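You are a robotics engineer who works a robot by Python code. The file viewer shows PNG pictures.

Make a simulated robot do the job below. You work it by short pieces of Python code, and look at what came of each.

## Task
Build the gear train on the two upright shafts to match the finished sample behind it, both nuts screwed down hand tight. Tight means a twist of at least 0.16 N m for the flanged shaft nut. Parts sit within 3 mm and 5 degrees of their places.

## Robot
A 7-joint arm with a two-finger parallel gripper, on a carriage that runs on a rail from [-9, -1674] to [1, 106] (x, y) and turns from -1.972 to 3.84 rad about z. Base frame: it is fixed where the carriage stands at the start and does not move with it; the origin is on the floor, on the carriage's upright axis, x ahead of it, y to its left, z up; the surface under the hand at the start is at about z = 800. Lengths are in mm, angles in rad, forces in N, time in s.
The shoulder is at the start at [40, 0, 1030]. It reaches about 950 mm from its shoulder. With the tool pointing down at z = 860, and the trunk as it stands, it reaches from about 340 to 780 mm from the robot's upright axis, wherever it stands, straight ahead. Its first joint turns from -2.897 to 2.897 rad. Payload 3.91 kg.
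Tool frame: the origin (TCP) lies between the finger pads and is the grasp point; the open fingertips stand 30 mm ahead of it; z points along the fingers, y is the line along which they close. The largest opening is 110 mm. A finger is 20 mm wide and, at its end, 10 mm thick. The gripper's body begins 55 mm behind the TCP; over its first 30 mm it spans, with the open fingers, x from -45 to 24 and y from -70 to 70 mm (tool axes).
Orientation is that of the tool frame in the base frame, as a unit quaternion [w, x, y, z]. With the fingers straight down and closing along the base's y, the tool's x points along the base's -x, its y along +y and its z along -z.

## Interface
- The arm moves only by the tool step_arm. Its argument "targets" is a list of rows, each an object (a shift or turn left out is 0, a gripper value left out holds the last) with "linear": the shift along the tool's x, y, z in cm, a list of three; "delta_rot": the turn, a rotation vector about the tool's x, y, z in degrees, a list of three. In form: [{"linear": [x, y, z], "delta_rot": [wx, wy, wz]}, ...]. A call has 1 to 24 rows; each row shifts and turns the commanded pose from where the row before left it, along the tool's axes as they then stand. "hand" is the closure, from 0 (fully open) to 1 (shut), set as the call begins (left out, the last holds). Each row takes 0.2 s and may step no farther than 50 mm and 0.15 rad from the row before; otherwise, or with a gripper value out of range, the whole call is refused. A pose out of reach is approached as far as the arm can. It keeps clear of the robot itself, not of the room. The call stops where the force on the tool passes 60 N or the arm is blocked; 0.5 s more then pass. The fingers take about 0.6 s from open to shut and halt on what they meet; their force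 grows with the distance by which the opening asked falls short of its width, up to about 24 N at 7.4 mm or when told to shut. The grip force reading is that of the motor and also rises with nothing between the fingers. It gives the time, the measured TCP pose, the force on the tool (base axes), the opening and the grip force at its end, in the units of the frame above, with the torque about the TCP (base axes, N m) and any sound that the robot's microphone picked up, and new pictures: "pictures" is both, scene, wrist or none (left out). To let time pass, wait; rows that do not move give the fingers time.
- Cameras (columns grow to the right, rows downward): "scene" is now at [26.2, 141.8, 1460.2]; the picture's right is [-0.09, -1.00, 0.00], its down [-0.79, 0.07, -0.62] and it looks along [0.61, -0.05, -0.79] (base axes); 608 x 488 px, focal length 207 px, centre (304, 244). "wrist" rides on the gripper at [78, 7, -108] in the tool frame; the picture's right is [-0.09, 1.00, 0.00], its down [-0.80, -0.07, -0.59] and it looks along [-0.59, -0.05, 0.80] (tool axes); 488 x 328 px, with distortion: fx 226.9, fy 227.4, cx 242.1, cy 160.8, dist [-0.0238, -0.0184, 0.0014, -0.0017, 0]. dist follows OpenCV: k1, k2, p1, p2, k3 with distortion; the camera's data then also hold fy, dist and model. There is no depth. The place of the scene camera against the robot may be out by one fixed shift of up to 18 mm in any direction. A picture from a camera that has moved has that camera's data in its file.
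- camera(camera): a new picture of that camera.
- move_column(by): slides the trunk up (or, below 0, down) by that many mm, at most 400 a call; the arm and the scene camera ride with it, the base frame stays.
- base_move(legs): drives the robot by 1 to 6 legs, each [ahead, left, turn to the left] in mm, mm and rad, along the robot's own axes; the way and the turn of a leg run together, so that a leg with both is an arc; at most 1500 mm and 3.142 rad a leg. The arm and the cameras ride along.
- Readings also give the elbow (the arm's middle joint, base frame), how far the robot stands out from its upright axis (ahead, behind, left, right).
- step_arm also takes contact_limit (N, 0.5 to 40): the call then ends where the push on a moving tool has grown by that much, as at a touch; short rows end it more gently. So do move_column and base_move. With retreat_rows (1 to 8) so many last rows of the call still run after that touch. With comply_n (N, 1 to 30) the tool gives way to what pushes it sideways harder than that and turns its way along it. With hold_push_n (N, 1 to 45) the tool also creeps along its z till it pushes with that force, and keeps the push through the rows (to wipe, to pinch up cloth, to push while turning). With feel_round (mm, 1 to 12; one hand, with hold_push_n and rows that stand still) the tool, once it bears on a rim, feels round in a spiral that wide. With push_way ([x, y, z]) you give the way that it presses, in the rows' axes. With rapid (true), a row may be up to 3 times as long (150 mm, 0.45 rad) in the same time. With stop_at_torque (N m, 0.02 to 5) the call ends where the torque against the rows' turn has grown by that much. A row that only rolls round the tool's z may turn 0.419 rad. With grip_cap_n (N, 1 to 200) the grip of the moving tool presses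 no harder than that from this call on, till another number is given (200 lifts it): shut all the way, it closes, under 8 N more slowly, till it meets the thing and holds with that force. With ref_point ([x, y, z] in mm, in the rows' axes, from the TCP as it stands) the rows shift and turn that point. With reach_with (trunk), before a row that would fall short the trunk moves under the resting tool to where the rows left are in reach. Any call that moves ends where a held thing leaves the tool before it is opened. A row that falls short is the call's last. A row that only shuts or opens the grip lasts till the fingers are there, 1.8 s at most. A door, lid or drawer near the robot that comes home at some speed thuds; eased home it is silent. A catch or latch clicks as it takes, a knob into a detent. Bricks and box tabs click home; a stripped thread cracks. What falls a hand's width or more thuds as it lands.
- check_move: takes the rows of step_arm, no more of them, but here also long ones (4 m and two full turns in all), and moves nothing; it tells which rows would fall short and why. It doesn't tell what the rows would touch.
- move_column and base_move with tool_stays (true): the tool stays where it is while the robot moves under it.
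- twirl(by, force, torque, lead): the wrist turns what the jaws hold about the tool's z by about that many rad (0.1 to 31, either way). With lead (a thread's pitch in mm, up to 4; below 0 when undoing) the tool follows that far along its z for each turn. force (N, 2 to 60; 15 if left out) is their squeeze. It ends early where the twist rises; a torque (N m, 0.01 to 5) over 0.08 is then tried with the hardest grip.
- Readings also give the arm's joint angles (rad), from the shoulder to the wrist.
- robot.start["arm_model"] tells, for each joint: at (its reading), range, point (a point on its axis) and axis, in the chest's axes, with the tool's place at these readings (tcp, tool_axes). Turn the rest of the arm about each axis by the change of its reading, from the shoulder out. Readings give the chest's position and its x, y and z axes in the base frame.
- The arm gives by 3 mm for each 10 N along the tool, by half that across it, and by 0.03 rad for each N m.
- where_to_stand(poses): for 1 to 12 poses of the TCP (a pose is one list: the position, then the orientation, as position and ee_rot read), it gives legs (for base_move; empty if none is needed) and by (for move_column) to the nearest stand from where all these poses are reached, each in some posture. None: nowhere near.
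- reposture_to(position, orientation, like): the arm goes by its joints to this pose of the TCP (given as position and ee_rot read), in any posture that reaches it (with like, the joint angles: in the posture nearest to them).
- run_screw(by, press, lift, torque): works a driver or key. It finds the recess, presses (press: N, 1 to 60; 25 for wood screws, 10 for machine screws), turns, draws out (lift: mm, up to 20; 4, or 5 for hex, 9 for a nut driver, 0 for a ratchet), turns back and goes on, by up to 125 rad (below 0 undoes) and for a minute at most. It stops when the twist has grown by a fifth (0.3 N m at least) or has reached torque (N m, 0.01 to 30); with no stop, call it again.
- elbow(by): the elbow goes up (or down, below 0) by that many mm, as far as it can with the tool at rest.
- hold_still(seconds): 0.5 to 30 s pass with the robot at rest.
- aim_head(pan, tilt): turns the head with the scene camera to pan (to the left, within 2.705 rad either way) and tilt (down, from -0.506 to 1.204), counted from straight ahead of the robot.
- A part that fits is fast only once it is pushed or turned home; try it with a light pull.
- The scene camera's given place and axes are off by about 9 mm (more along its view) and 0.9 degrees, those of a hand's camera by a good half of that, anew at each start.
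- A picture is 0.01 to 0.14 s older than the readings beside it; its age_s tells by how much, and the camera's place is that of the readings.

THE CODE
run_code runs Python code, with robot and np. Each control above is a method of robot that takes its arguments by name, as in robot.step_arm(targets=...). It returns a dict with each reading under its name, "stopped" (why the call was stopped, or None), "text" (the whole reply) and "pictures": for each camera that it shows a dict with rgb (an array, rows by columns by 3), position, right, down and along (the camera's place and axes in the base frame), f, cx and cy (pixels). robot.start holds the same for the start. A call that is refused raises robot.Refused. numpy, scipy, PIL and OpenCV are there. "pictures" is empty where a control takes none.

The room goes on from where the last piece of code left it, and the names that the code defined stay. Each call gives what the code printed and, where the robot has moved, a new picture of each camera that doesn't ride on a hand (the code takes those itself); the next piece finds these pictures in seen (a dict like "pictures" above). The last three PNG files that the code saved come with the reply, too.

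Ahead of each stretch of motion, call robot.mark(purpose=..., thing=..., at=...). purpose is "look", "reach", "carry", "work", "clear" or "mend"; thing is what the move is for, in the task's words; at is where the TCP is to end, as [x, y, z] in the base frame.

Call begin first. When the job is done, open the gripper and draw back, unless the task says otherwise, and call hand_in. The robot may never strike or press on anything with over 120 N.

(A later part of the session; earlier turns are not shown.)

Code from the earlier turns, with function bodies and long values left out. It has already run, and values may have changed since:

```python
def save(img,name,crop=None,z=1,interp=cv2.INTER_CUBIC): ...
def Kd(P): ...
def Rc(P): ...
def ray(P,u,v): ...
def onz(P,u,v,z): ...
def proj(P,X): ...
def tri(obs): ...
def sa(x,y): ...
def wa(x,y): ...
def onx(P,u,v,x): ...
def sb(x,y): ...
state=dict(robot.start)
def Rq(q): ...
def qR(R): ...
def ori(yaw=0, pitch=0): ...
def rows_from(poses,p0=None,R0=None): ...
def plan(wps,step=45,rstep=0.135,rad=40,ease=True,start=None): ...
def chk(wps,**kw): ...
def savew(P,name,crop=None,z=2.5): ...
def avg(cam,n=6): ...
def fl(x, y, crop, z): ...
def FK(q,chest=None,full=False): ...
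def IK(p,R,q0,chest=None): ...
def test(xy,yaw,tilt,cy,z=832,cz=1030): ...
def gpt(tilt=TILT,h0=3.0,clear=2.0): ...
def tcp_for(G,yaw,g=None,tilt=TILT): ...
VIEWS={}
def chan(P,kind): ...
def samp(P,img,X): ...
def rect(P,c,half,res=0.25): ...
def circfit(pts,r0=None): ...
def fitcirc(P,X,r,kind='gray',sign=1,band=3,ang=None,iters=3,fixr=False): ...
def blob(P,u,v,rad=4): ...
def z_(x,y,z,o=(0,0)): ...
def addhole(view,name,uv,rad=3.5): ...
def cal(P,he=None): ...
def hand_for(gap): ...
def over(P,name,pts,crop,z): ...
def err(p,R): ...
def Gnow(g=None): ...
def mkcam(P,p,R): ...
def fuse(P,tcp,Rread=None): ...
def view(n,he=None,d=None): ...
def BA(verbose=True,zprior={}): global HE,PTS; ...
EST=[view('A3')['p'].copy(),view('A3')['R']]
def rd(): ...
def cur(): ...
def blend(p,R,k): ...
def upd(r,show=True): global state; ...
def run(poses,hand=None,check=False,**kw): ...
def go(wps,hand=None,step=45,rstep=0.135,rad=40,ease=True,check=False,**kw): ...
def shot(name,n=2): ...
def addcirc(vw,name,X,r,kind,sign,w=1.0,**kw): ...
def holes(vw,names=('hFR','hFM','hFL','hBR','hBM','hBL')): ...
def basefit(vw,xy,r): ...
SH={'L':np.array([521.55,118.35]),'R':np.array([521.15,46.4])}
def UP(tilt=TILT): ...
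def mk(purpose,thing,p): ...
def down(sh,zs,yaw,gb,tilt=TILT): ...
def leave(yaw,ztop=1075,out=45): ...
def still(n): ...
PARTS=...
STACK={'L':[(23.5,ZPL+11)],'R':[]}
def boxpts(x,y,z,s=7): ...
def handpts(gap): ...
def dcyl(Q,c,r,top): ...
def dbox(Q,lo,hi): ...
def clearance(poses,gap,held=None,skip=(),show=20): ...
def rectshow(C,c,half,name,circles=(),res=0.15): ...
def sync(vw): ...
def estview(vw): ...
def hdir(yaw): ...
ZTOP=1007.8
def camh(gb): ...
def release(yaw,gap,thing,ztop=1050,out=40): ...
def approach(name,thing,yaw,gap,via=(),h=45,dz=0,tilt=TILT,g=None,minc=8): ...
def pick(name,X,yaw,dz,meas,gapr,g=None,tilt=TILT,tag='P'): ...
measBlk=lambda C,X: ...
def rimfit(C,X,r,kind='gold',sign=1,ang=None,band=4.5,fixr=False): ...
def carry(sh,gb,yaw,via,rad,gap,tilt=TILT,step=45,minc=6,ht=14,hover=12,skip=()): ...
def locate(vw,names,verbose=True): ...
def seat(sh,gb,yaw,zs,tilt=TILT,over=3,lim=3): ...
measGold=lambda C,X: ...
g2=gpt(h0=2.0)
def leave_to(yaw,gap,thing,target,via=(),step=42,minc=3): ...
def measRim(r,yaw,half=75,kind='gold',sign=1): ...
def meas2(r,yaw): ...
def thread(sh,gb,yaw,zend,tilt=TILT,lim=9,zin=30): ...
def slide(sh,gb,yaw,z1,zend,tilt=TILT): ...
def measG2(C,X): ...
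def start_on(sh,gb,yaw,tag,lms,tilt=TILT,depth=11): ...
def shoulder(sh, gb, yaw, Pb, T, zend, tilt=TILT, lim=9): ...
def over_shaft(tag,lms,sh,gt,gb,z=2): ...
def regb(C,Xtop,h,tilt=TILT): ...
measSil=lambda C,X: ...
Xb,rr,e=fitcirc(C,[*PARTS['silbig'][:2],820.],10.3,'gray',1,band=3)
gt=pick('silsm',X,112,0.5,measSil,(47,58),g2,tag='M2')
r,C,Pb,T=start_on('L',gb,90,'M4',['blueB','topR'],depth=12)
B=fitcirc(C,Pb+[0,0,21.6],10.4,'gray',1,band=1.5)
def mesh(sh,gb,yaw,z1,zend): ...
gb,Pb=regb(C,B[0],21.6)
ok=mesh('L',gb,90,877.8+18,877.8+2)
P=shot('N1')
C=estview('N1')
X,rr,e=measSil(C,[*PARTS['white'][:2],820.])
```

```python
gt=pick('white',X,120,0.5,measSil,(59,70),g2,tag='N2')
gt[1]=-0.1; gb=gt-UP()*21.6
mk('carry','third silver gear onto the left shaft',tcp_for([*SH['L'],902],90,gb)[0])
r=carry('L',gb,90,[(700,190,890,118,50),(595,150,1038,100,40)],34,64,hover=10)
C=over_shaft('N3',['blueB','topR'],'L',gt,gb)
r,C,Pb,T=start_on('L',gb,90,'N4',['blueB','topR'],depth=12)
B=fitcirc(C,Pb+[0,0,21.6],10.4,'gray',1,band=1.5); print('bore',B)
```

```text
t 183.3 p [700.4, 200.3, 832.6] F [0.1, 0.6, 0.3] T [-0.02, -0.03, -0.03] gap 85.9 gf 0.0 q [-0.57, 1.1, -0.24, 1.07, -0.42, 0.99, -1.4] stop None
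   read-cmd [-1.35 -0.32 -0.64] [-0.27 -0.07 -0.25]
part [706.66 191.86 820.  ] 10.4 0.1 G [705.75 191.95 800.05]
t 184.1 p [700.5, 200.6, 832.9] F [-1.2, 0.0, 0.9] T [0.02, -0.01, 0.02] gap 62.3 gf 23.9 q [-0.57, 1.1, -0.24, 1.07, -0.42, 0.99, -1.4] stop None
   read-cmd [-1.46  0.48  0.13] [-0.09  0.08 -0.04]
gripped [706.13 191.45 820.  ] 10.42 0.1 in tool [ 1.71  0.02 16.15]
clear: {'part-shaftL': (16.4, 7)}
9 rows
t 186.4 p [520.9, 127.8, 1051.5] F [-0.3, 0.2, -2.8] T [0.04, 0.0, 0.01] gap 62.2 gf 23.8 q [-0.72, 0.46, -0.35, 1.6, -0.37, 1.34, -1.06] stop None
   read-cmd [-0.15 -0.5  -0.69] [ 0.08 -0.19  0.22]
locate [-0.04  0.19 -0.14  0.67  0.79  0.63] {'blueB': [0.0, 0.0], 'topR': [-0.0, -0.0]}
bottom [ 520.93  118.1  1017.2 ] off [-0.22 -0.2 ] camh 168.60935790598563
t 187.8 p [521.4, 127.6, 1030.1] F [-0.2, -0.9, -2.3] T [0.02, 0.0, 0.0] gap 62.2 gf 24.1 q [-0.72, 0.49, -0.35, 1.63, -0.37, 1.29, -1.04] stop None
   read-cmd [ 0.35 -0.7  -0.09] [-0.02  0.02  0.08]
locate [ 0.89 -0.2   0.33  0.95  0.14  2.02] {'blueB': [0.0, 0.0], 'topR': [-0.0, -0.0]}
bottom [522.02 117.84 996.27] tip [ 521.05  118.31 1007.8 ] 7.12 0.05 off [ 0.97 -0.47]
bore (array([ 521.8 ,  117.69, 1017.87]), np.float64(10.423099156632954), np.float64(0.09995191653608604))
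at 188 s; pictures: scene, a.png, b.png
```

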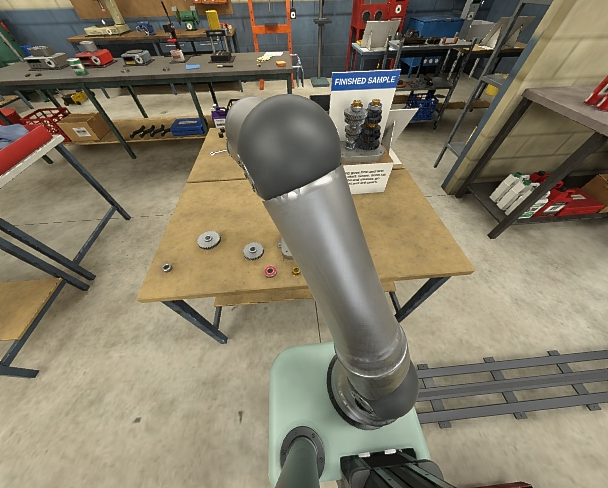

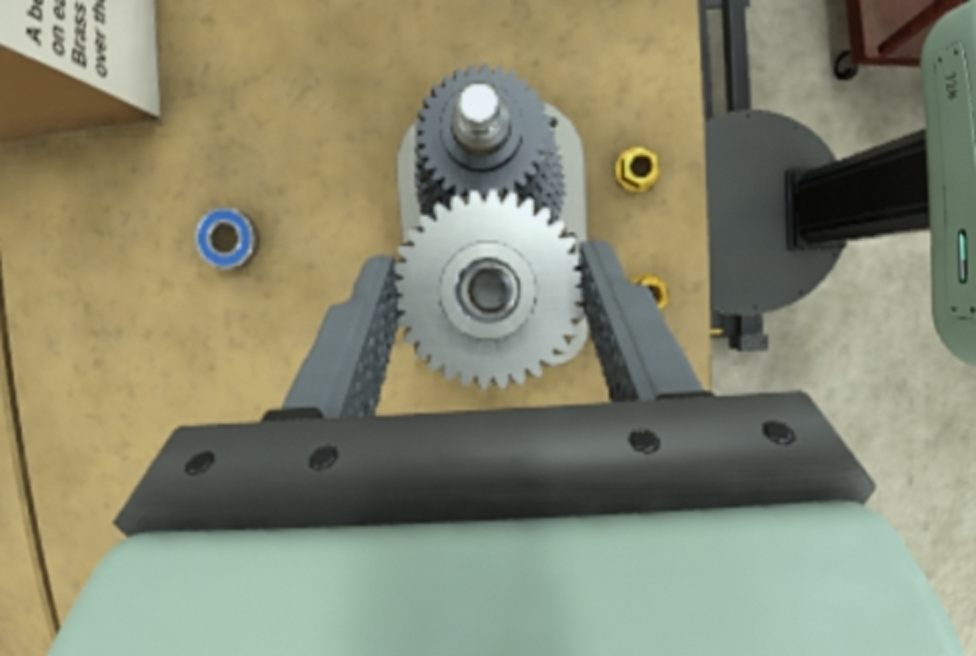

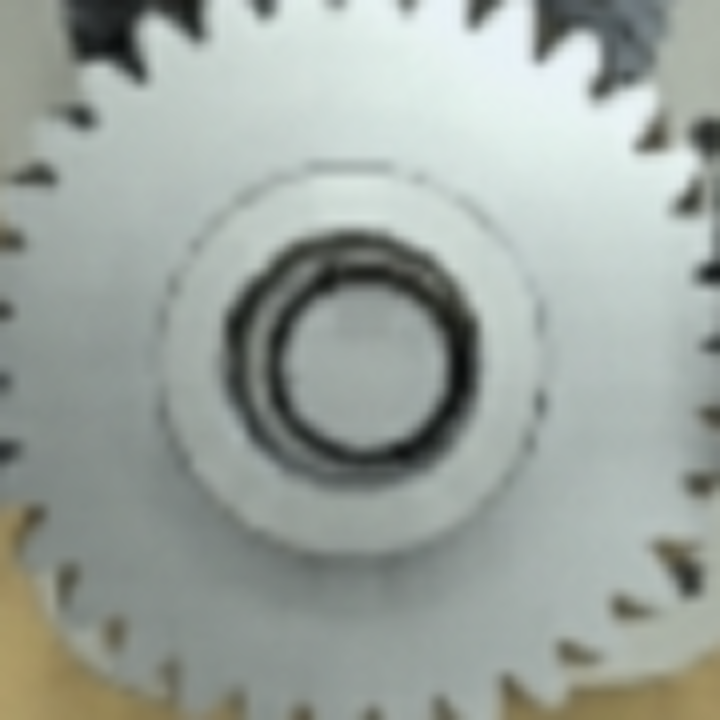

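```python
gb,Pb=regb(C,B[0],21.6)
ok=shoulder('L',gb,90,Pb,T,899.4+18); assert ok
ok=mesh('L',gb,90,899.4+18,899.4+2); assert ok
STACK['L']+=[(33.5,913.5),(15.7,921)]
r=release(90,80,'third silver gear on the left shaft',ztop=985,out=65)
r=approach('spc2','second steel sleeve',160,52,via=[(np.array([462,540,960.]),ori(146,-32),80)],h=45)
P=shot('O1'); save(P,'a.png',None,2)
C=estview('O1'); X,rr,e=measSil(C,[*PARTS['spc2'][:2],814.5]); print(X,rr,e,fitcirc(C,X,14.6,'gold',1,band=2))
```

```text
t 189.2 p [520.8, 128.8, 1014.6] F [-0.5, -0.7, -3.4] T [0.02, 0.04, -0.01] gap 62.2 gf 24.1 q [-0.71, 0.51, -0.35, 1.64, -0.36, 1.26, -1.02] stop None
   read-cmd [-0.47  0.36 -0.59] [ 0.08 -0.17 -0.29]
t 190.8 p [519.6, 128.5, 951.5] F [0.2, -2.8, -1.3] T [-0.07, -0.03, 0.0] gap 62.2 gf 23.7 q [-0.7, 0.59, -0.33, 1.7, -0.36, 1.13, -0.96] stop None
   read-cmd [-1.67  0.06 -0.29] [-0.02 -0.11 -0.39]
t 192.1 p [519.9, 128.1, 936.2] F [0.1, 0.1, -3.3] T [0.02, 0.01, -0.01] gap 62.2 gf 24.1 q [-0.72, 0.62, -0.35, 1.72, -0.35, 1.09, -0.96] stop None
   read-cmd [-1.37 -0.34  0.41] [0.15 0.04 0.16]
bottom [519.78 118.05 901.78]
clear: {'fin-stackL': (6.2, 0)}
t 194.0 p [520.6, 192.5, 985.7] F [-0.7, 0.2, -0.2] T [-0.02, -0.02, 0.0] gap 80.2 gf 0.0 q [-0.77, 0.61, -0.31, 1.55, -0.32, 1.29, -0.94] stop None
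   read-cmd [-0.26 -0.84  0.7 ] [ 0.19 -0.05  0.13]
clear: {}
12 rows
t 196.9 p [445.3, 607.7, 877.7] F [0.2, 0.5, 0.9] T [0.01, 0.02, 0.02] gap 52.2 gf 0.0 q [-1.14, 1.16, -0.02, 0.78, -0.58, 1.21, -1.44] stop None
   read-cmd [-1.08 -0.21 -0.04] [ 0.   -0.08 -0.13]
[456.16 605.96 814.5 ] 10.140519246205848 0.20083848152245132 (array([455.89, 605.99, 814.5 ]), np.float64(14.77371709000625), np.float64(0.09977569011421217))
at 197 s; pictures: scene, a.png
```

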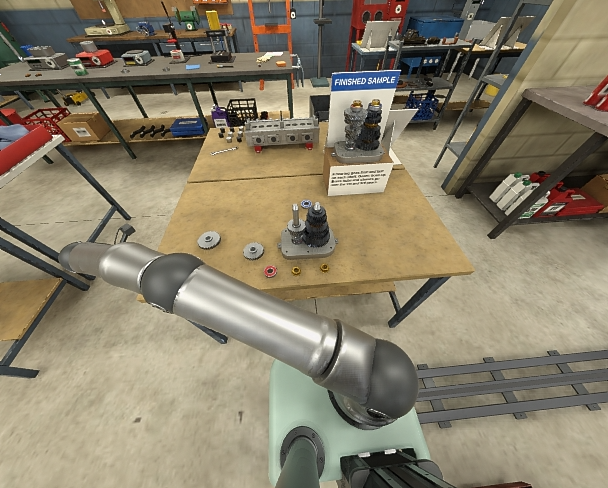

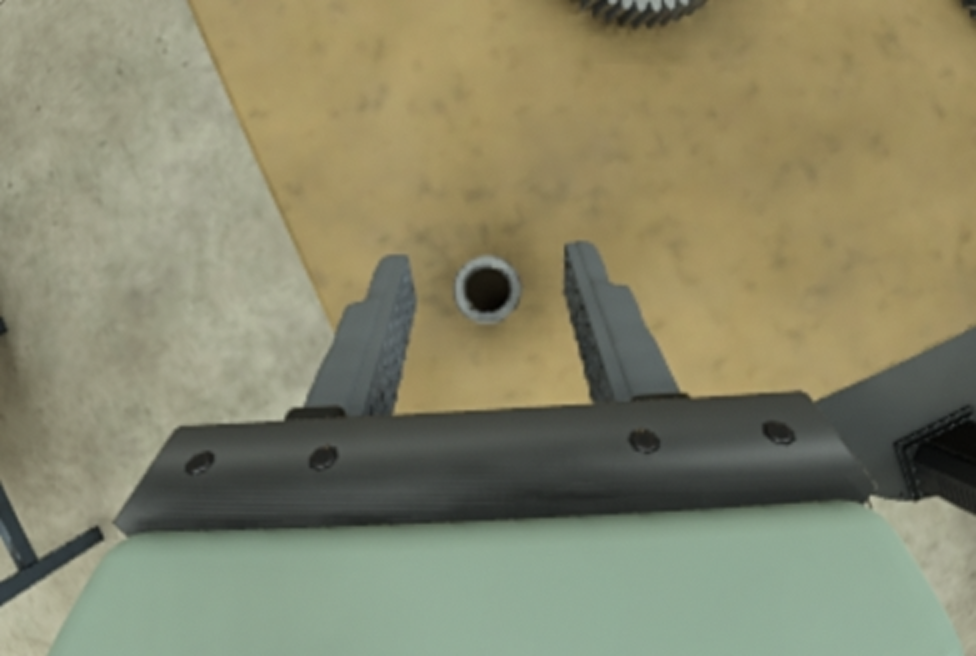

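```python
gt=pick('spc2',X,160,2.0,measSil,(25,33),g2,tag='O2')
gt[1]=-0.1; gb=gt-UP()*16
mk('carry','steel sleeve over the third silver gear',tcp_for([*SH['L'],923],90,gb)[0])
r=carry('L',gb,90,[(458,595,880,157,50),(508,210,1036,100,40)],15,30,ht=16,hover=10)
C=over_shaft('O3',['blueB','topR'],'L',gt,gb)
r,C,Pb,T=start_on('L',gb,90,'O4',['blueB','topR'],depth=12)
B=fitcirc(C,Pb+[0,0,16],10.6,'gray',1,band=1.5); print('bore',B,fitcirc(C,Pb+[0,0,16],14.6,'gray',-1,band=1.5))
```

```text
t 198.1 p [447.2, 608.5, 834.2] F [0.1, 0.6, 0.5] T [-0.02, 0.0, -0.02] gap 52.2 gf 0.1 q [-1.13, 1.24, -0.02, 0.75, -0.59, 1.16, -1.43] stop None
   read-cmd [-0.11 -0.68 -0.54] [0.01 0.32 0.11]
part [455.07 604.81 814.5 ] 10.08 0.29 G [456.29 605.77 801.93]
t 198.8 p [447.7, 608.8, 834.0] F [0.0, -0.8, 1.7] T [0.0, -0.02, 0.0] gap 29.0 gf 24.2 q [-1.13, 1.23, -0.02, 0.77, -0.59, 1.16, -1.42] stop None
   read-cmd [ 1.39  0.79 -0.7 ] [-0.12  0.14 -0.02]
gripped [455.26 605.66 814.5 ] 10.15 0.22 in tool [-2.91 -0.42 21.48]
clear: {'part-shaftL': (11.2, 14), 'fin-shaftL': (15.8, 14)}
15 rows
t 202.2 p [523.2, 127.5, 1053.8] F [0.5, -0.5, -0.4] T [-0.01, 0.01, -0.01] gap 29.0 gf 24.0 q [-0.72, 0.47, -0.36, 1.59, -0.37, 1.34, -1.06] stop None
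   read-cmd [2.15 0.28 0.25] [-0.02 -0.02 -0.08]
locate [ 0.56 -0.52  0.04 -0.2   0.56  0.39] {'blueB': [0.0, -0.0], 'topR': [-0.0, -0.0]}
bottom [ 522.47  117.76 1018.11] off [ 1.32 -0.54] camh 169.97134968724387
t 203.6 p [520.8, 127.1, 1030.7] F [-0.2, 1.1, 0.1] T [-0.01, -0.02, 0.03] gap 29.0 gf 23.6 q [-0.72, 0.49, -0.35, 1.63, -0.37, 1.29, -1.04] stop None
   read-cmd [-0.25 -0.12 -0.85] [-0.  0.  0.]
locate [ 0.19 -0.17  0.16 -0.03 -0.28  0.22] {'blueB': [-0.0, 0.0], 'topR': [-0.0, -0.0]}
bottom [521.07 118.03 995.33] tip [ 521.1   118.34 1007.8 ] 7.12 0.09 off [-0.03 -0.31]
bore (array([ 520.73,  117.98, 1011.33]), np.float64(10.917770398764315), np.float64(0.17405806180766614)) (array([ 521.07,  118.28, 1011.33]), np.float64(13.842511788618754), np.float64(0.1044374244996149))
at 204 s; pictures: scene, a.png, b.png
```

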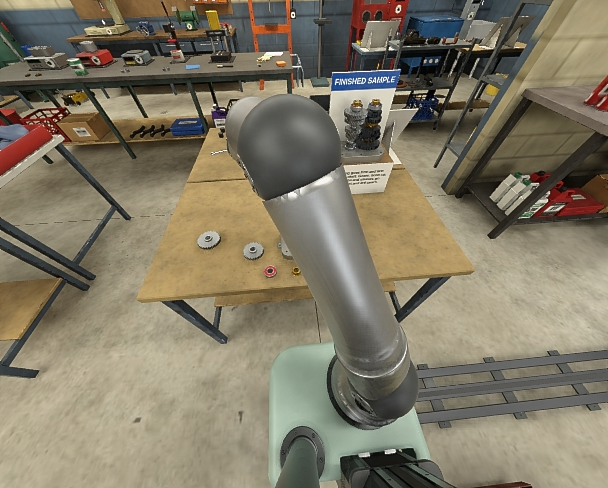

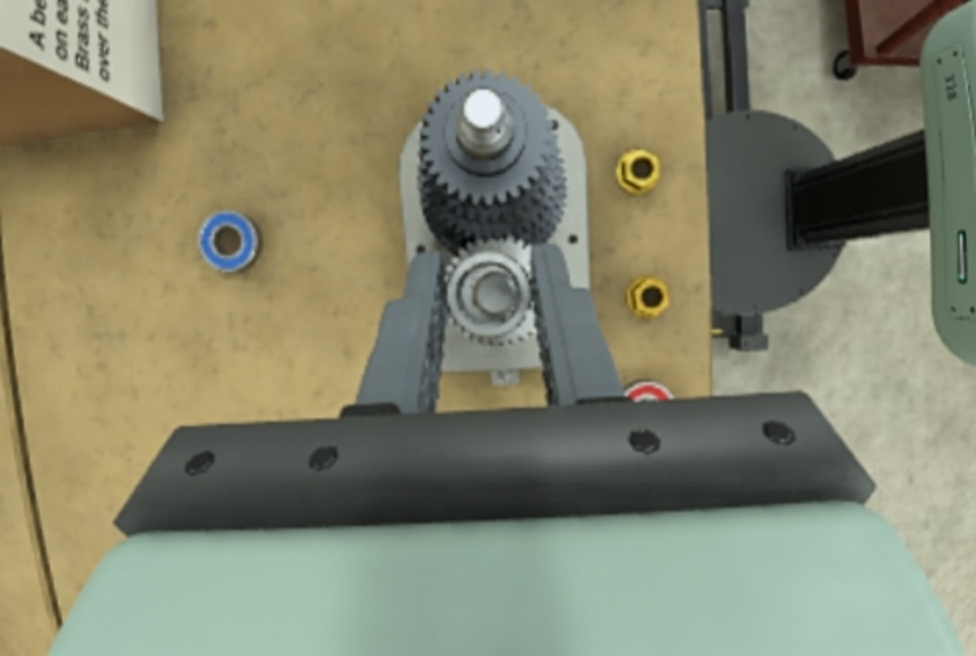

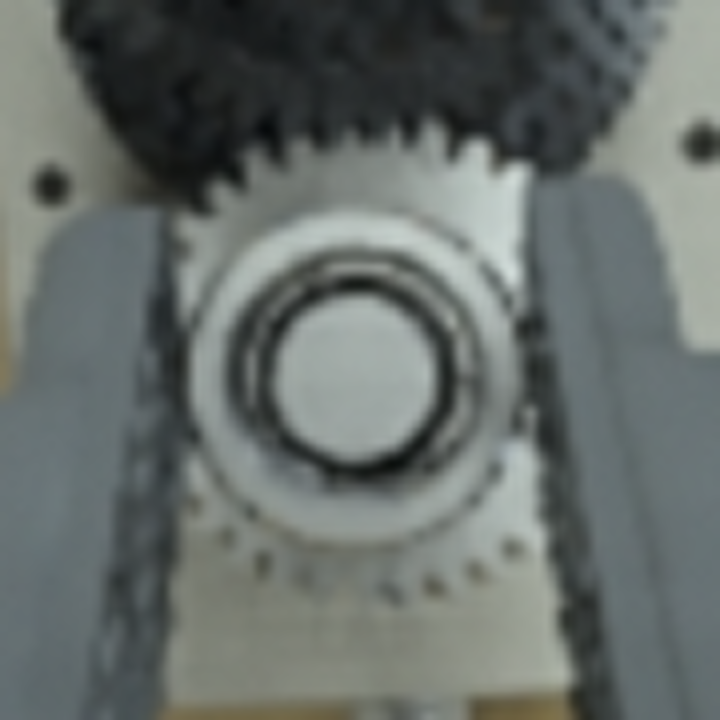

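```python
ok=shoulder('L',gb,90,Pb,T,921+2.5); assert ok
STACK['L']+=[(14.6,937.1)]
PARTS['sil1'][:2]=PTS['sil1'][:2]
r=release(90,52,'steel sleeve on the left shaft',ztop=995,out=70)
r=approach('sil1','fourth silver gear',90,98,via=[(np.array([505,285,965.]),ori(90,-32),60)],h=45)
P=shot('Q1'); save(P,'a.png',None,2)
C=estview('Q1'); X,rr,e=measSil(C,[*PARTS['sil1'][:2],820.]); print(X,rr,e,measRim(39,90,100)(C,X))
```

```text
t 205.0 p [520.3, 128.3, 1016.3] F [3.0, -2.3, 0.5] T [-0.05, -0.1, 0.01] gap 29.0 gf 24.6 q [-0.72, 0.5, -0.35, 1.65, -0.37, 1.26, -1.02] stop None
   read-cmd [-0.75  1.08 -0.25] [-0.18 -0.33  0.01]
t 206.6 p [519.0, 127.8, 959.6] F [0.2, -2.5, 0.7] T [-0.03, 0.01, -0.01] gap 29.0 gf 23.9 q [-0.7, 0.58, -0.33, 1.7, -0.36, 1.14, -0.97] stop None
   read-cmd [-2.05  0.58  0.35] [-0.1  -0.06  0.1 ]
clear: {}
t 208.6 p [520.0, 197.5, 994.5] F [-0.6, -0.5, 0.4] T [-0.01, 0.04, -0.02] gap 51.9 gf 0.0 q [-0.79, 0.61, -0.32, 1.53, -0.32, 1.32, -0.94] stop None
   read-cmd [-0.43  0.11 -0.5 ] [-0.15 -0.01 -0.11]
clear: {}
5 rows
t 210.0 p [499.9, 302.4, 878.2] F [-0.3, 0.1, -0.1] T [0.0, -0.02, -0.01] gap 98.1 gf 0.0 q [-0.88, 0.88, -0.26, 1.38, -0.23, 1.27, -0.78] stop None
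   read-cmd [-1.58 -0.12  0.46] [ 0.23  0.39 -0.11]
[500.69 291.71 820.  ] 10.186399615532647 0.11157526512834082 (array([500.84, 291.59, 820.  ]), np.float64(39.09559915222084), np.float64(0.592180332456504))
at 210 s; pictures: scene, a.png
```

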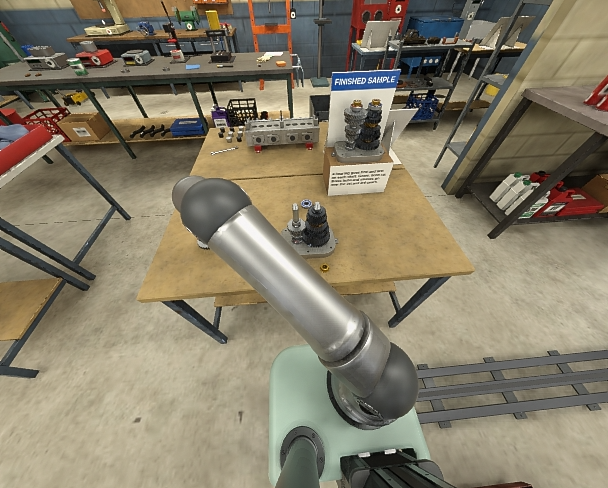

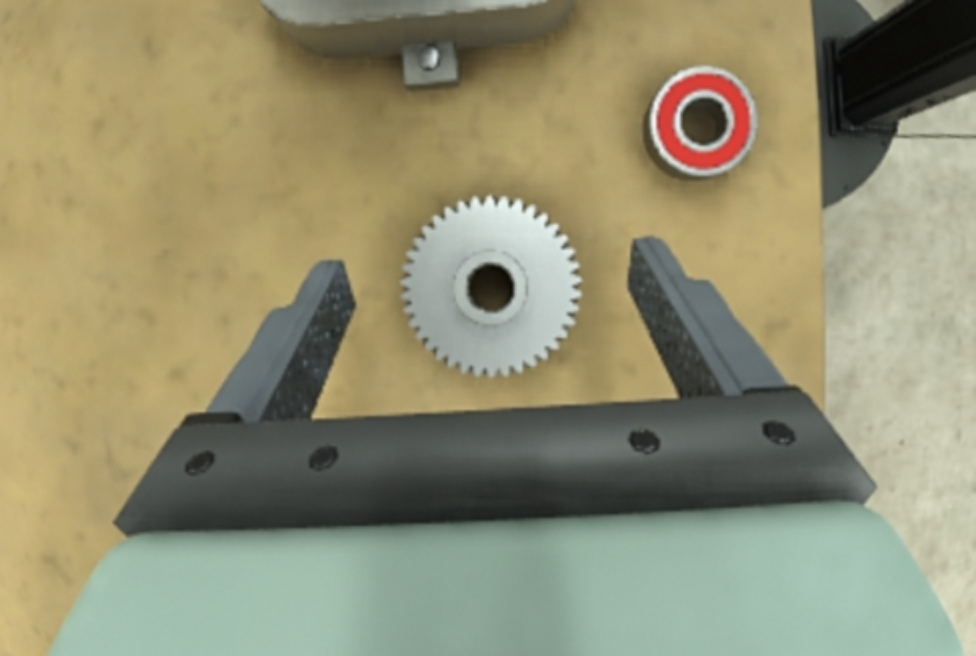

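```python
gt=pick('sil1',X,90,0.5,measSil,(71,82),g2,tag='Q2')
gt[1]=-0.1; gb=gt-UP()*21.6
mk('carry','fourth silver gear onto the left shaft',tcp_for([*SH['L'],939],90,gb)[0])
r=carry('L',gb,90,[(502,286,890,90,50),(512,205,1038,90,40)],40,76,hover=10)
C=over_shaft('Q3',['blueB','topR'],'L',gt,gb)
r,C,Pb,T=start_on('L',gb,90,'Q4',['blueB','topR'],depth=12)
B=fitcirc(C,Pb+[0,0,21.6],10.4,'gray',1,band=1.5); print('bore',B)
```

```text
t 211.2 p [500.5, 301.6, 833.1] F [0.8, 1.1, -0.5] T [-0.01, 0.01, -0.01] gap 98.1 gf 0.1 q [-0.88, 0.95, -0.25, 1.39, -0.23, 1.2, -0.74] stop None
   read-cmd [-0.19  0.47 -0.14] [ 0.23 -0.12 -0.13]
part [500.71 291.57 820.  ] 10.33 0.09 G [500.71 292.12 800.53]
t 211.9 p [500.5, 301.3, 833.0] F [-0.6, -1.2, 1.4] T [-0.06, 0.15, -0.05] gap 74.0 gf 23.8 q [-0.88, 0.95, -0.25, 1.39, -0.23, 1.19, -0.74] stop None
  >> ['mean force: [0.25, 0.15, 0.07]']
   read-cmd [-0.17 -0.15 -0.3 ] [ 0.16 -0.11 -0.02]
gripped [500.82 291.86 820.  ] 10.4 0.1 in tool [ 1.15 -0.13 16.34]
clear: {'part-shaftL': (18.0, 7)}
9 rows
t 214.2 p [522.5, 131.0, 1052.7] F [0.0, 0.3, -4.2] T [0.05, -0.01, 0.0] gap 74.0 gf 24.0 q [-0.72, 0.47, -0.35, 1.59, -0.37, 1.35, -1.06] stop None
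   read-cmd [1.45 3.07 0.05] [-0.02 -0.13  0.12]
locate [ 1.14  1.01 -0.46 -0.01 -0.46 -0.09] {'blueB': [-0.0, -0.1], 'topR': [-0.0, 0.0]}
bottom [ 523.24  121.13 1017.18] off [2.09 2.83] camh 169.06444743920449
t 215.6 p [522.2, 126.7, 1031.5] F [0.4, 1.1, -5.7] T [0.01, 0.0, -0.03] gap 74.0 gf 24.3 q [-0.71, 0.49, -0.35, 1.62, -0.37, 1.3, -1.04] stop None
   read-cmd [ 1.15 -1.23  0.85] [-0.1  -0.1  -0.06]
locate [ 0.6  -0.5   0.32 -0.26 -0.48  0.36] {'blueB': [-0.0, 0.0], 'topR': [-0.0, -0.0]}
bottom [522.36 117.12 996.66] tip [ 521.08  117.94 1007.8 ] 7.07 0.09 off [ 1.28 -0.82]
bore (array([ 522.25,  116.87, 1018.26]), np.float64(10.362160502772284), np.float64(0.10062220348026418))
at 216 s; pictures: scene, a.png, b.png
```

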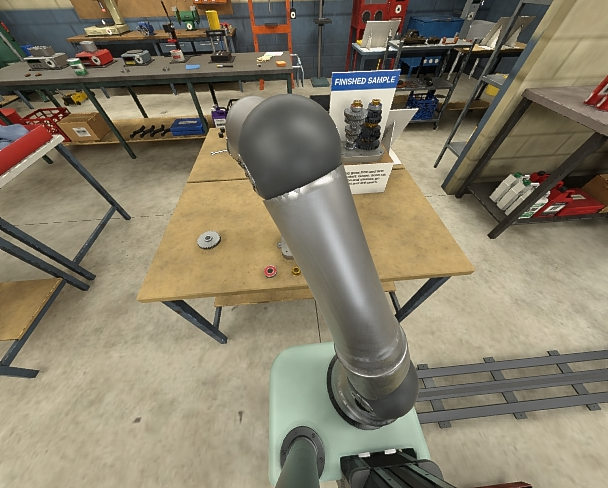

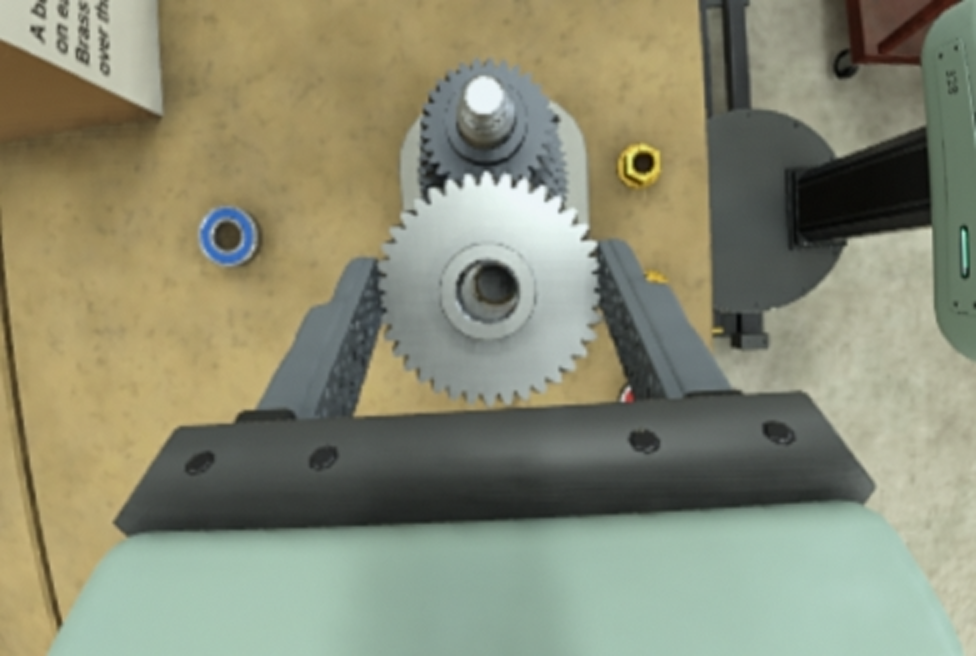

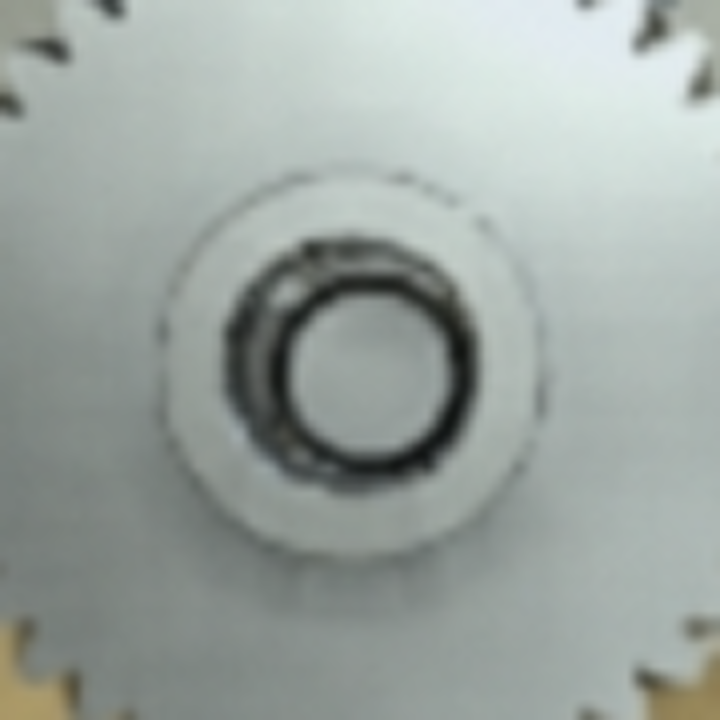

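```python
gb,Pb=regb(C,B[0],21.6)
ok=shoulder('L',gb,90,Pb,T,937.1+18); assert ok
ok=mesh('L',gb,90,937.1+18,937.1+2); assert ok
STACK['L']+=[(39.5,951),(15.7,958.7)]
r=release(90,106,'fourth silver gear on the left shaft',ztop=1015,out=65)
r=approach('silbig','largest silver gear',145,106,via=[(np.array([565,425,965.]),ori(132,-32),80)],h=45)
P=shot('S1'); save(P,'a.png',None,2)
C=estview('S1'); X,rr,e=measSil(C,[*PARTS['silbig'][:2],820.]); print(X,rr,e,measRim(44,145,100)(C,X))
```

```text
t 217.0 p [522.3, 127.5, 1016.1] F [0.2, -2.1, -4.6] T [0.03, 0.0, -0.03] gap 74.0 gf 24.7 q [-0.71, 0.51, -0.34, 1.64, -0.36, 1.27, -1.03] stop None
   read-cmd [ 1.17 -0.71  0.45] [-0.08  0.39 -0.11]
t 218.1 p [521.2, 128.2, 990.6] F [-0.2, 0.1, -4.6] T [0.04, 0.01, -0.02] gap 74.0 gf 23.6 q [-0.7, 0.54, -0.33, 1.67, -0.36, 1.22, -1.0] stop None
   read-cmd [ 0.07 -0.01  0.65] [-0.02  0.45 -0.21]
t 219.3 p [521.4, 129.2, 974.0] F [-0.2, -0.2, -4.5] T [0.02, 0.01, 0.01] gap 74.0 gf 24.7 q [-0.72, 0.56, -0.36, 1.69, -0.35, 1.17, -1.0] stop None
   read-cmd [0.27 0.99 0.05] [ 0.05 -0.01  0.26]
bottom [521.47 119.33 939.14]
clear: {}
t 221.0 p [521.0, 194.0, 1016.2] F [-0.5, -0.7, 0.6] T [0.01, 0.0, -0.01] gap 106.1 gf 0.0 q [-0.78, 0.58, -0.32, 1.52, -0.32, 1.35, -0.97] stop None
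   read-cmd [-0.21  0.5   1.2 ] [ 0.06 -0.19  0.15]
clear: {}
10 rows
t 223.4 p [567.1, 481.5, 877.8] F [0.4, -0.3, -0.1] T [0.0, 0.02, 0.01] gap 106.1 gf 0.0 q [-0.94, 1.1, -0.1, 0.9, -0.52, 1.15, -1.42] stop None
   read-cmd [-1.37 -0.68  0.06] [-0.21  0.03 -0.19]
[577.42 476.7  820.  ] 10.181942159427583 0.1798802891992084 (array([577.24, 476.48, 820.  ]), np.float64(44.2738651558116), np.float64(0.5934527371238865))
at 223 s; pictures: scene, a.png
```

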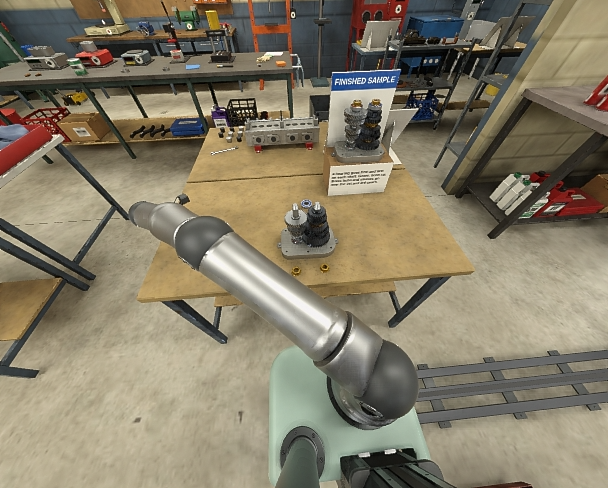

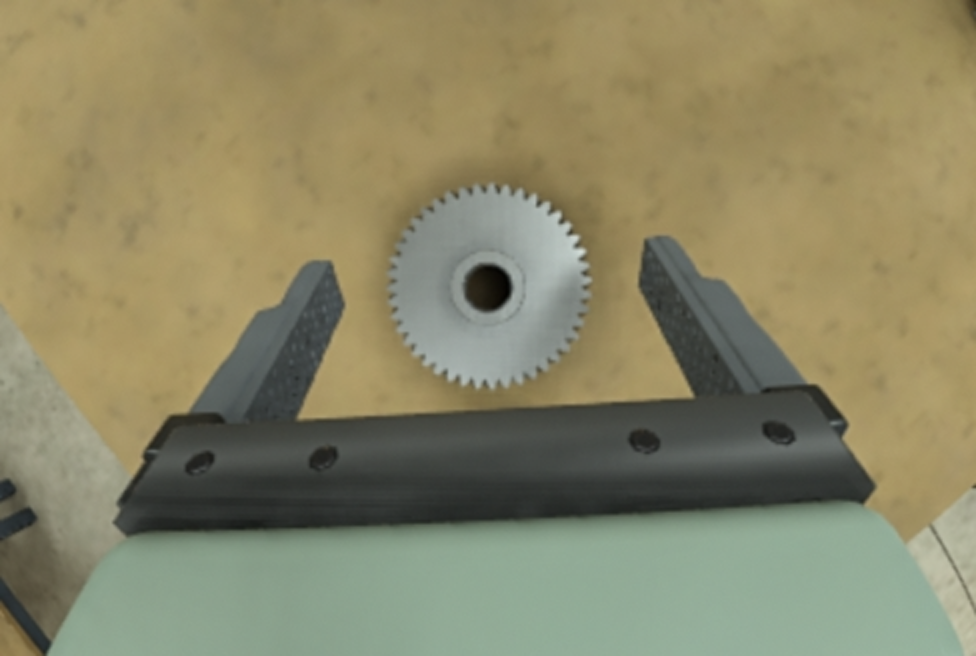

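```python
gt=pick('silbig',X,145,0.5,measSil,(81,92),g2,tag='S2')
gt[1]=-0.1; gb=gt-UP()*21.6
mk('carry','largest silver gear onto the left shaft',tcp_for([*SH['L'],961],90,gb)[0])
r=carry('L',gb,90,[(575,467,885,142,50),(532,215,1038,100,40)],45,86,hover=10)
C=over_shaft('S3',['blueB','topR'],'L',gt,gb)
r,C,Pb,T=start_on('L',gb,90,'S4',['blueB','topR'],depth=12)
B=fitcirc(C,Pb+[0,0,21.6],10.4,'gray',1,band=1.5); print('bore',B)
```

```text
t 224.5 p [568.5, 482.4, 833.8] F [-0.4, -0.1, 0.5] T [0.02, -0.01, 0.06] gap 106.1 gf 0.0 q [-0.94, 1.17, -0.1, 0.89, -0.52, 1.1, -1.39] stop None
   read-cmd [-1.2   0.29  0.56] [-0.1  -0.01 -0.16]
part [576.29 476.21 820.  ] 10.3 0.15 G [576.49 476.81 800.69]
t 225.3 p [568.5, 482.3, 833.6] F [0.3, -0.7, -1.2] T [0.16, 0.01, 0.05] gap 84.3 gf 23.9 q [-0.94, 1.17, -0.1, 0.9, -0.52, 1.1, -1.39] stop None
  >> ['mean force: [-0.04, -0.85, -0.04]']
   read-cmd [-0.28  0.03  0.17] [-0.02 -0.2   0.56]
gripped [576.28 476.88 820.  ] 10.34 0.1 in tool [ 0.94 -0.06 16.4 ]
clear: {'part-shaftL': (17.3, 11), 'part-shaftR': (17.4, 12)}
13 rows
t 228.4 p [520.5, 126.1, 1051.4] F [0.5, 0.2, -5.9] T [0.05, 0.0, -0.01] gap 84.3 gf 23.8 q [-0.7, 0.46, -0.34, 1.6, -0.37, 1.33, -1.06] stop None
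   read-cmd [-0.55 -1.69 -1.41] [ 0.41  0.01 -0.26]
locate [ 0.5  -0.37 -0.04  0.91  1.64  1.65] {'blueB': [0.0, 0.0], 'topR': [-0.0, -0.0]}
bottom [ 521.57  117.16 1016.65] off [ 0.42 -1.14] camh 169.22711575676917
t 229.8 p [520.9, 128.3, 1029.9] F [-0.2, -0.5, -5.1] T [0.02, 0.0, 0.03] gap 84.3 gf 24.3 q [-0.7, 0.49, -0.33, 1.62, -0.37, 1.3, -1.03] stop None
   read-cmd [-0.15  0.51 -0.91] [ 0.05  0.06 -0.1 ]
locate [ 1.11 -0.47 -0.28 -1.09  0.86 -0.69] {'blueB': [0.0, -0.0], 'topR': [-0.0, 0.0]}
bottom [522.23 118.03 994.9 ] tip [ 521.03  118.13 1007.8 ] 7.13 0.1 off [ 1.2  -0.09]
bore (array([ 522.2 ,  118.07, 1016.5 ]), np.float64(10.40010108572947), np.float64(0.09836762176922242))
at 230 s; pictures: scene, a.png, b.png
```

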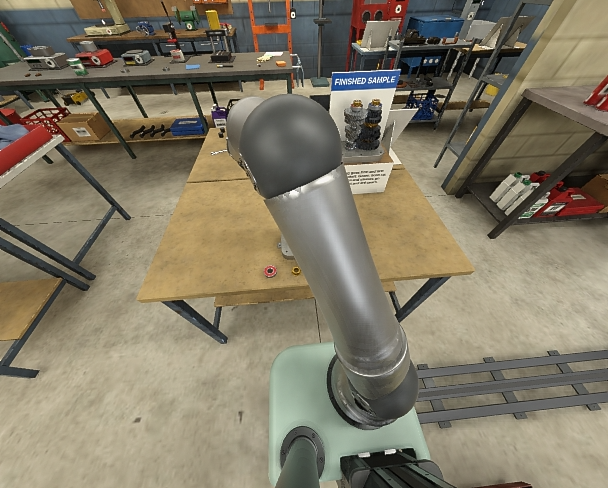

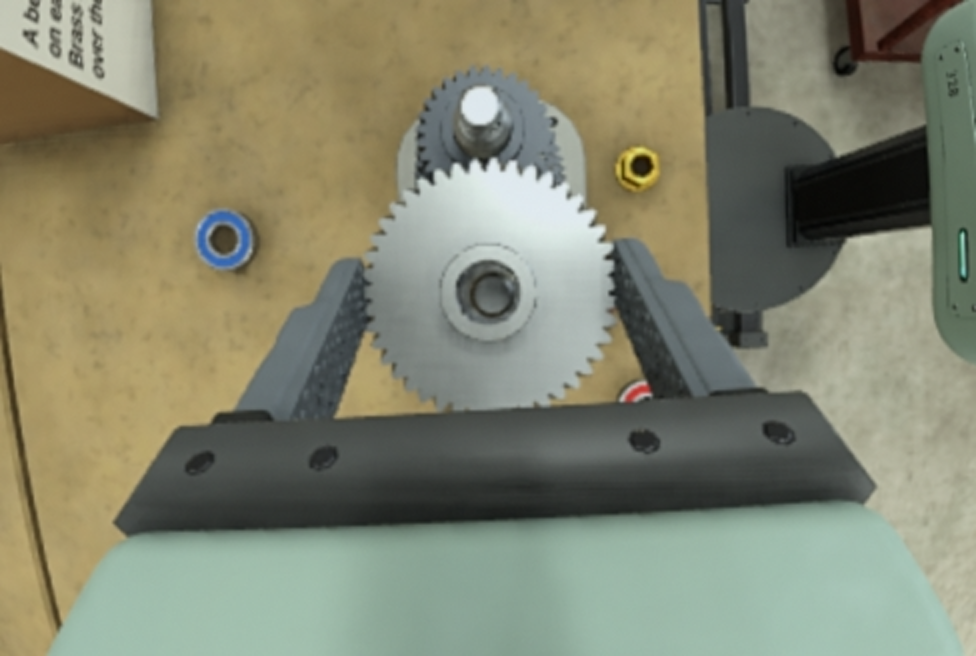

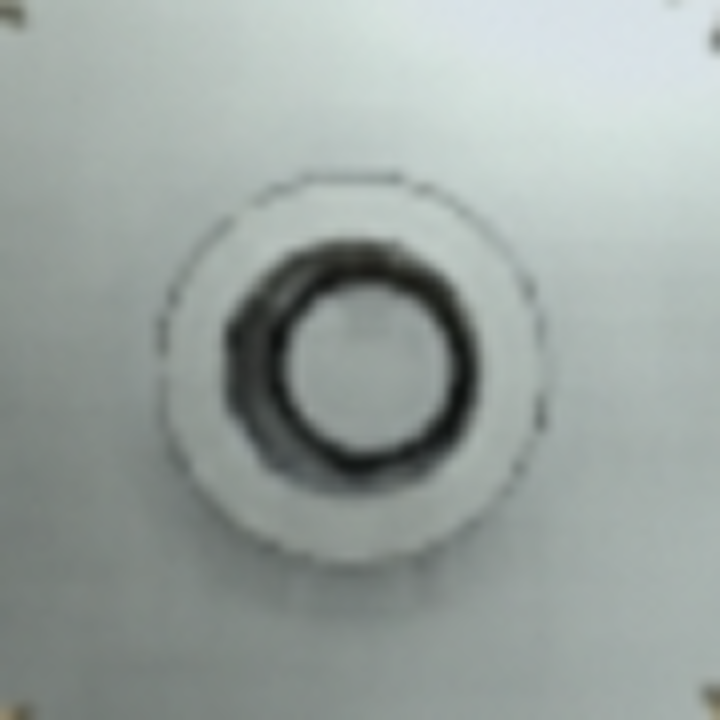

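```python
gb,Pb=regb(C,B[0],21.6)
ok=shoulder('L',gb,90,Pb,T,ZTOP-27); assert ok
ok=mesh('L',gb,90,ZTOP-27,958.7+2); assert ok
STACK['L']+=[(44.5,973),(15.7,980.3)]
PARTS['redA'][:2]=PTS['redA'][:2]
r=release(90,104,'largest silver gear on the left shaft',ztop=1035,out=65)
P=shot('T0'); save(P,'b.png',None,2)
r=approach('redA','second red bearing',90,64,via=[(np.array([425,238,1000.]),ori(90,-32),60)],h=45)
P=shot('T1'); save(P,'a.png',None,2)
measRed=lambda C,X: fitcirc(C,X,20.3,'red',-1,band=3)
C=estview('T1'); X,rr,e=measRed(C,PTS['redA']); print(X,rr,e)
```

```text
t 231.2 p [521.2, 127.1, 1016.3] F [-0.1, -2.0, -6.5] T [-0.01, 0.01, -0.01] gap 84.3 gf 24.0 q [-0.72, 0.51, -0.36, 1.64, -0.36, 1.26, -1.03] stop None
   read-cmd [ 0.08 -0.66  0.49] [-0.    0.2   0.11]
t 232.4 p [521.6, 128.1, 996.6] F [0.4, 0.2, -5.0] T [0.07, 0.03, -0.01] gap 84.3 gf 23.7 q [-0.72, 0.53, -0.35, 1.67, -0.36, 1.22, -1.02] stop None
   read-cmd [0.48 0.34 0.89] [-0.1   0.19  0.37]
bottom [521.58 118.58 961.61]
clear: {'fin-stackL': (7.4, 0)}
t 234.1 p [520.9, 193.9, 1034.3] F [1.0, 0.1, -0.5] T [0.0, 0.0, 0.05] gap 104.1 gf 0.1 q [-0.78, 0.56, -0.31, 1.49, -0.34, 1.39, -0.98] stop None
   read-cmd [-0.36  1.04 -0.7 ] [-0.05 -0.4   0.16]
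clear: {}
7 rows
t 235.9 p [402.5, 237.8, 877.6] F [-0.1, 0.9, 0.3] T [-0.01, -0.01, 0.04] gap 64.2 gf 0.0 q [-0.96, 0.65, -0.25, 1.86, -0.3, 1.06, -0.64] stop None
   read-cmd [-1.74  1.05 -0.14] [-0.26  0.01 -0.26]
[403.39 225.82 809.76] 20.356391851653544 0.0031932968441790166
at 236 s; pictures: scene, b.png, a.png
```

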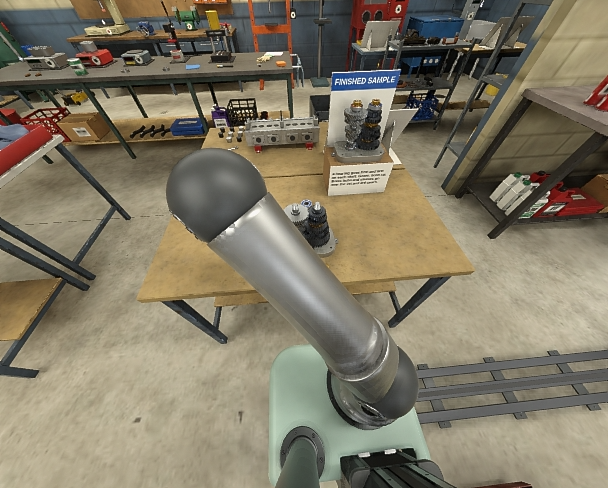

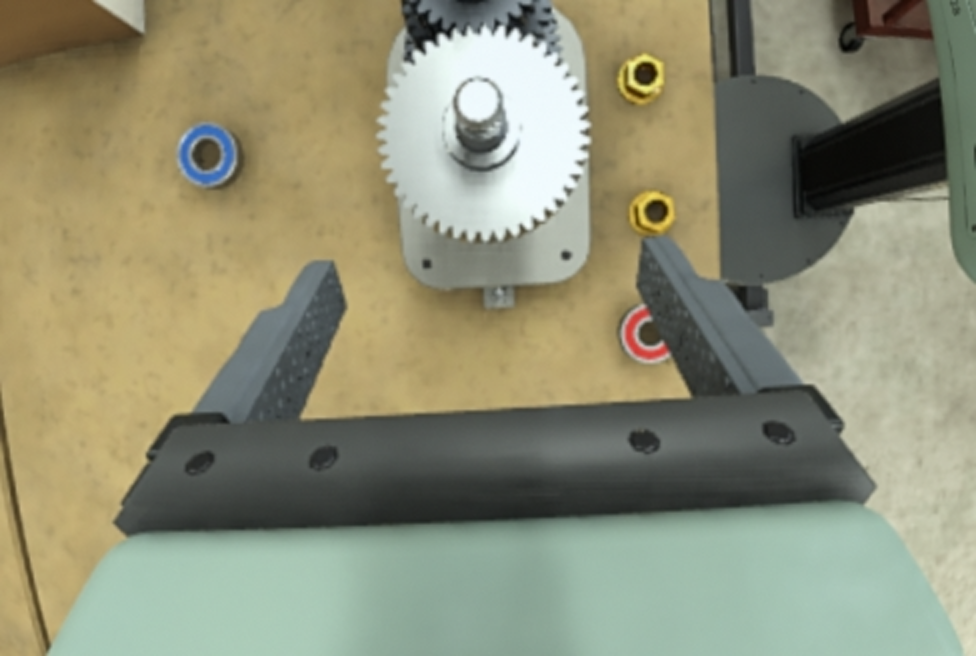

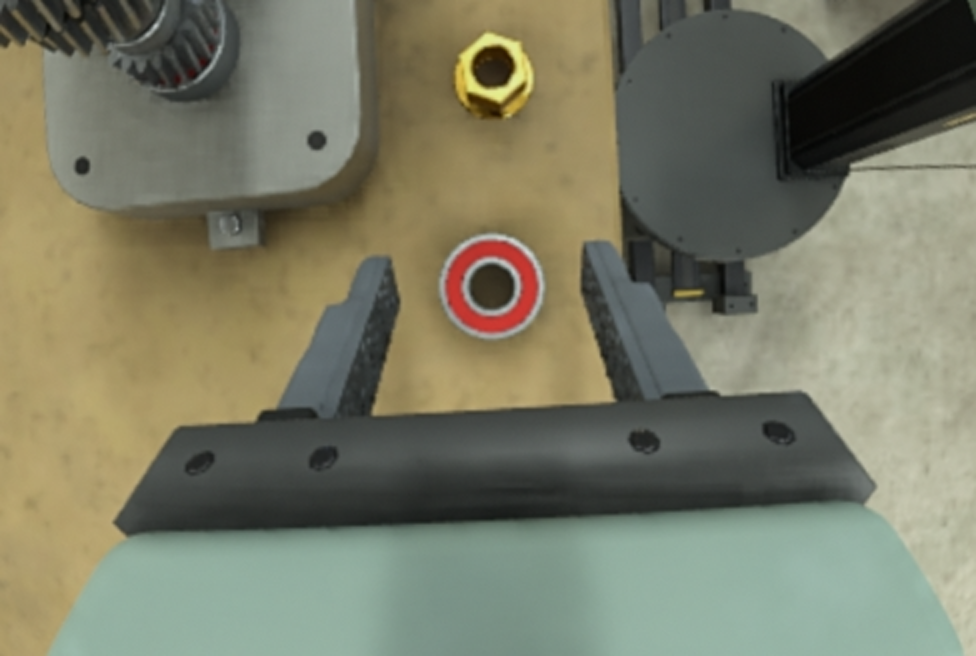

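```python
def locate_old(vw,names):
    keep=cur(); P=VIEWS[vw]; EST[0],EST[1]=P['p'].copy(),P['R']
    try: C=locate(vw,names)
    finally: EST[0],EST[1]=keep
    return C
C0=locate_old('T0',['hFL','hBL','blueB','topL'])
for z in (970,973,976): print(z,rimfit(C0,[*SH['L'],z],43,'B',-1,band=3.5))
gt=pick('redA',X,90,0.3,measRed,(43,50),g2,tag='T2')
gt[1]=-0.1; gb=gt-UP()*11.4
mk('carry','red bearing onto the top of the left shaft',tcp_for([*SH['L'],982],90,gb)[0])
r=carry('L',gb,90,[(406,225,900,90,50),(455,180,1036,90,40)],23.5,47,ht=11.4,hover=10)
C=over_shaft('T3',['blueB','topR'],'L',gt,gb)
r,C,Pb,T=start_on('L',gb,90,'T4',['blueB','topR'],depth=11)
B=measRed(C,Pb+[0,0,11.4]); print('bore',B)
```

```text
locate [ 1.04 -0.49  0.15  0.93  1.48  0.43] {'hFL': [0.0, 0.1], 'hBL': [0.0, -0.1], 'blueB': [0.0, 0.0], 'topL': [-0.0, -0.0]}
970 (array([521.62, 116.67, 970.  ]), np.float64(44.46662968874305), np.float64(1.482336102332539))
973 (array([521.5 , 117.66, 973.  ]), np.float64(43.80647246970018), np.float64(1.4666223075956601))
976 (array([521.42, 118.66, 976.  ]), np.float64(43.13178542921153), np.float64(1.448021333059529))
t 237.2 p [402.0, 234.1, 833.4] F [0.6, 1.3, -0.1] T [0.01, 0.01, -0.01] gap 64.2 gf 0.1 q [-0.95, 0.73, -0.24, 1.87, -0.3, 0.96, -0.61] stop None
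   read-cmd [-1.39 -1.14  0.36] [ 0.08  0.08 -0.02]
part [404.02 226.16 809.76] 20.37 0.0 G [402.52 225.35 800.41]
t 238.1 p [403.7, 235.8, 834.4] F [0.6, 0.1, 0.0] T [0.03, -0.07, 0.04] gap 46.0 gf 24.3 q [-0.94, 0.73, -0.24, 1.86, -0.3, 0.97, -0.62] stop None
   read-cmd [-0.35  0.25  1.24] [ 0.08 -0.03  0.09]
gripped [403.94 226.16 809.76] 20.38 0.0 in tool [-4.69 -0.08 25.72]
clear: {'fin-plate': (12.2, 0), 'part-shaftL': (12.9, 7), 'fin-shaftL': (18.9, 8)}
9 rows
t 240.4 p [520.9, 124.8, 1053.1] F [-0.5, -0.4, -1.0] T [0.02, -0.02, 0.02] gap 46.0 gf 23.6 q [-0.73, 0.47, -0.37, 1.6, -0.36, 1.34, -1.07] stop None
   read-cmd [-0.15 -3.15 -0.39] [ 0.08  0.08 -0.02]
locate [ 0.55 -0.55  0.04  0.65  1.37  1.47] {'blueB': [0.0, 0.0], 'topR': [-0.0, -0.0]}
bottom [ 521.43  116.12 1017.36] off [ 0.28 -2.18] camh 169.9127076880498
t 241.9 p [522.1, 128.9, 1031.3] F [-0.6, -0.1, -0.5] T [0.0, 0.0, 0.02] gap 46.0 gf 24.0 q [-0.73, 0.49, -0.37, 1.63, -0.36, 1.29, -1.04] stop None
   read-cmd [ 1.05  0.95 -1.19] [ 0.15 -0.47  0.13]
locate [ 0.63 -0.23  0.24 -0.22 -0.69  0.31] {'blueB': [-0.0, -0.0], 'topR': [-0.0, -0.0]}
bottom [522.34 118.64 996.31] tip [ 521.07  118.45 1007.8 ] 7.11 0.1 off [1.27 0.18]
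bore (array([ 522.26,  118.64, 1007.71]), np.float64(20.380267590643523), np.float64(0.09201820723530041))
at 242 s; pictures: scene, a.png, b.png
```

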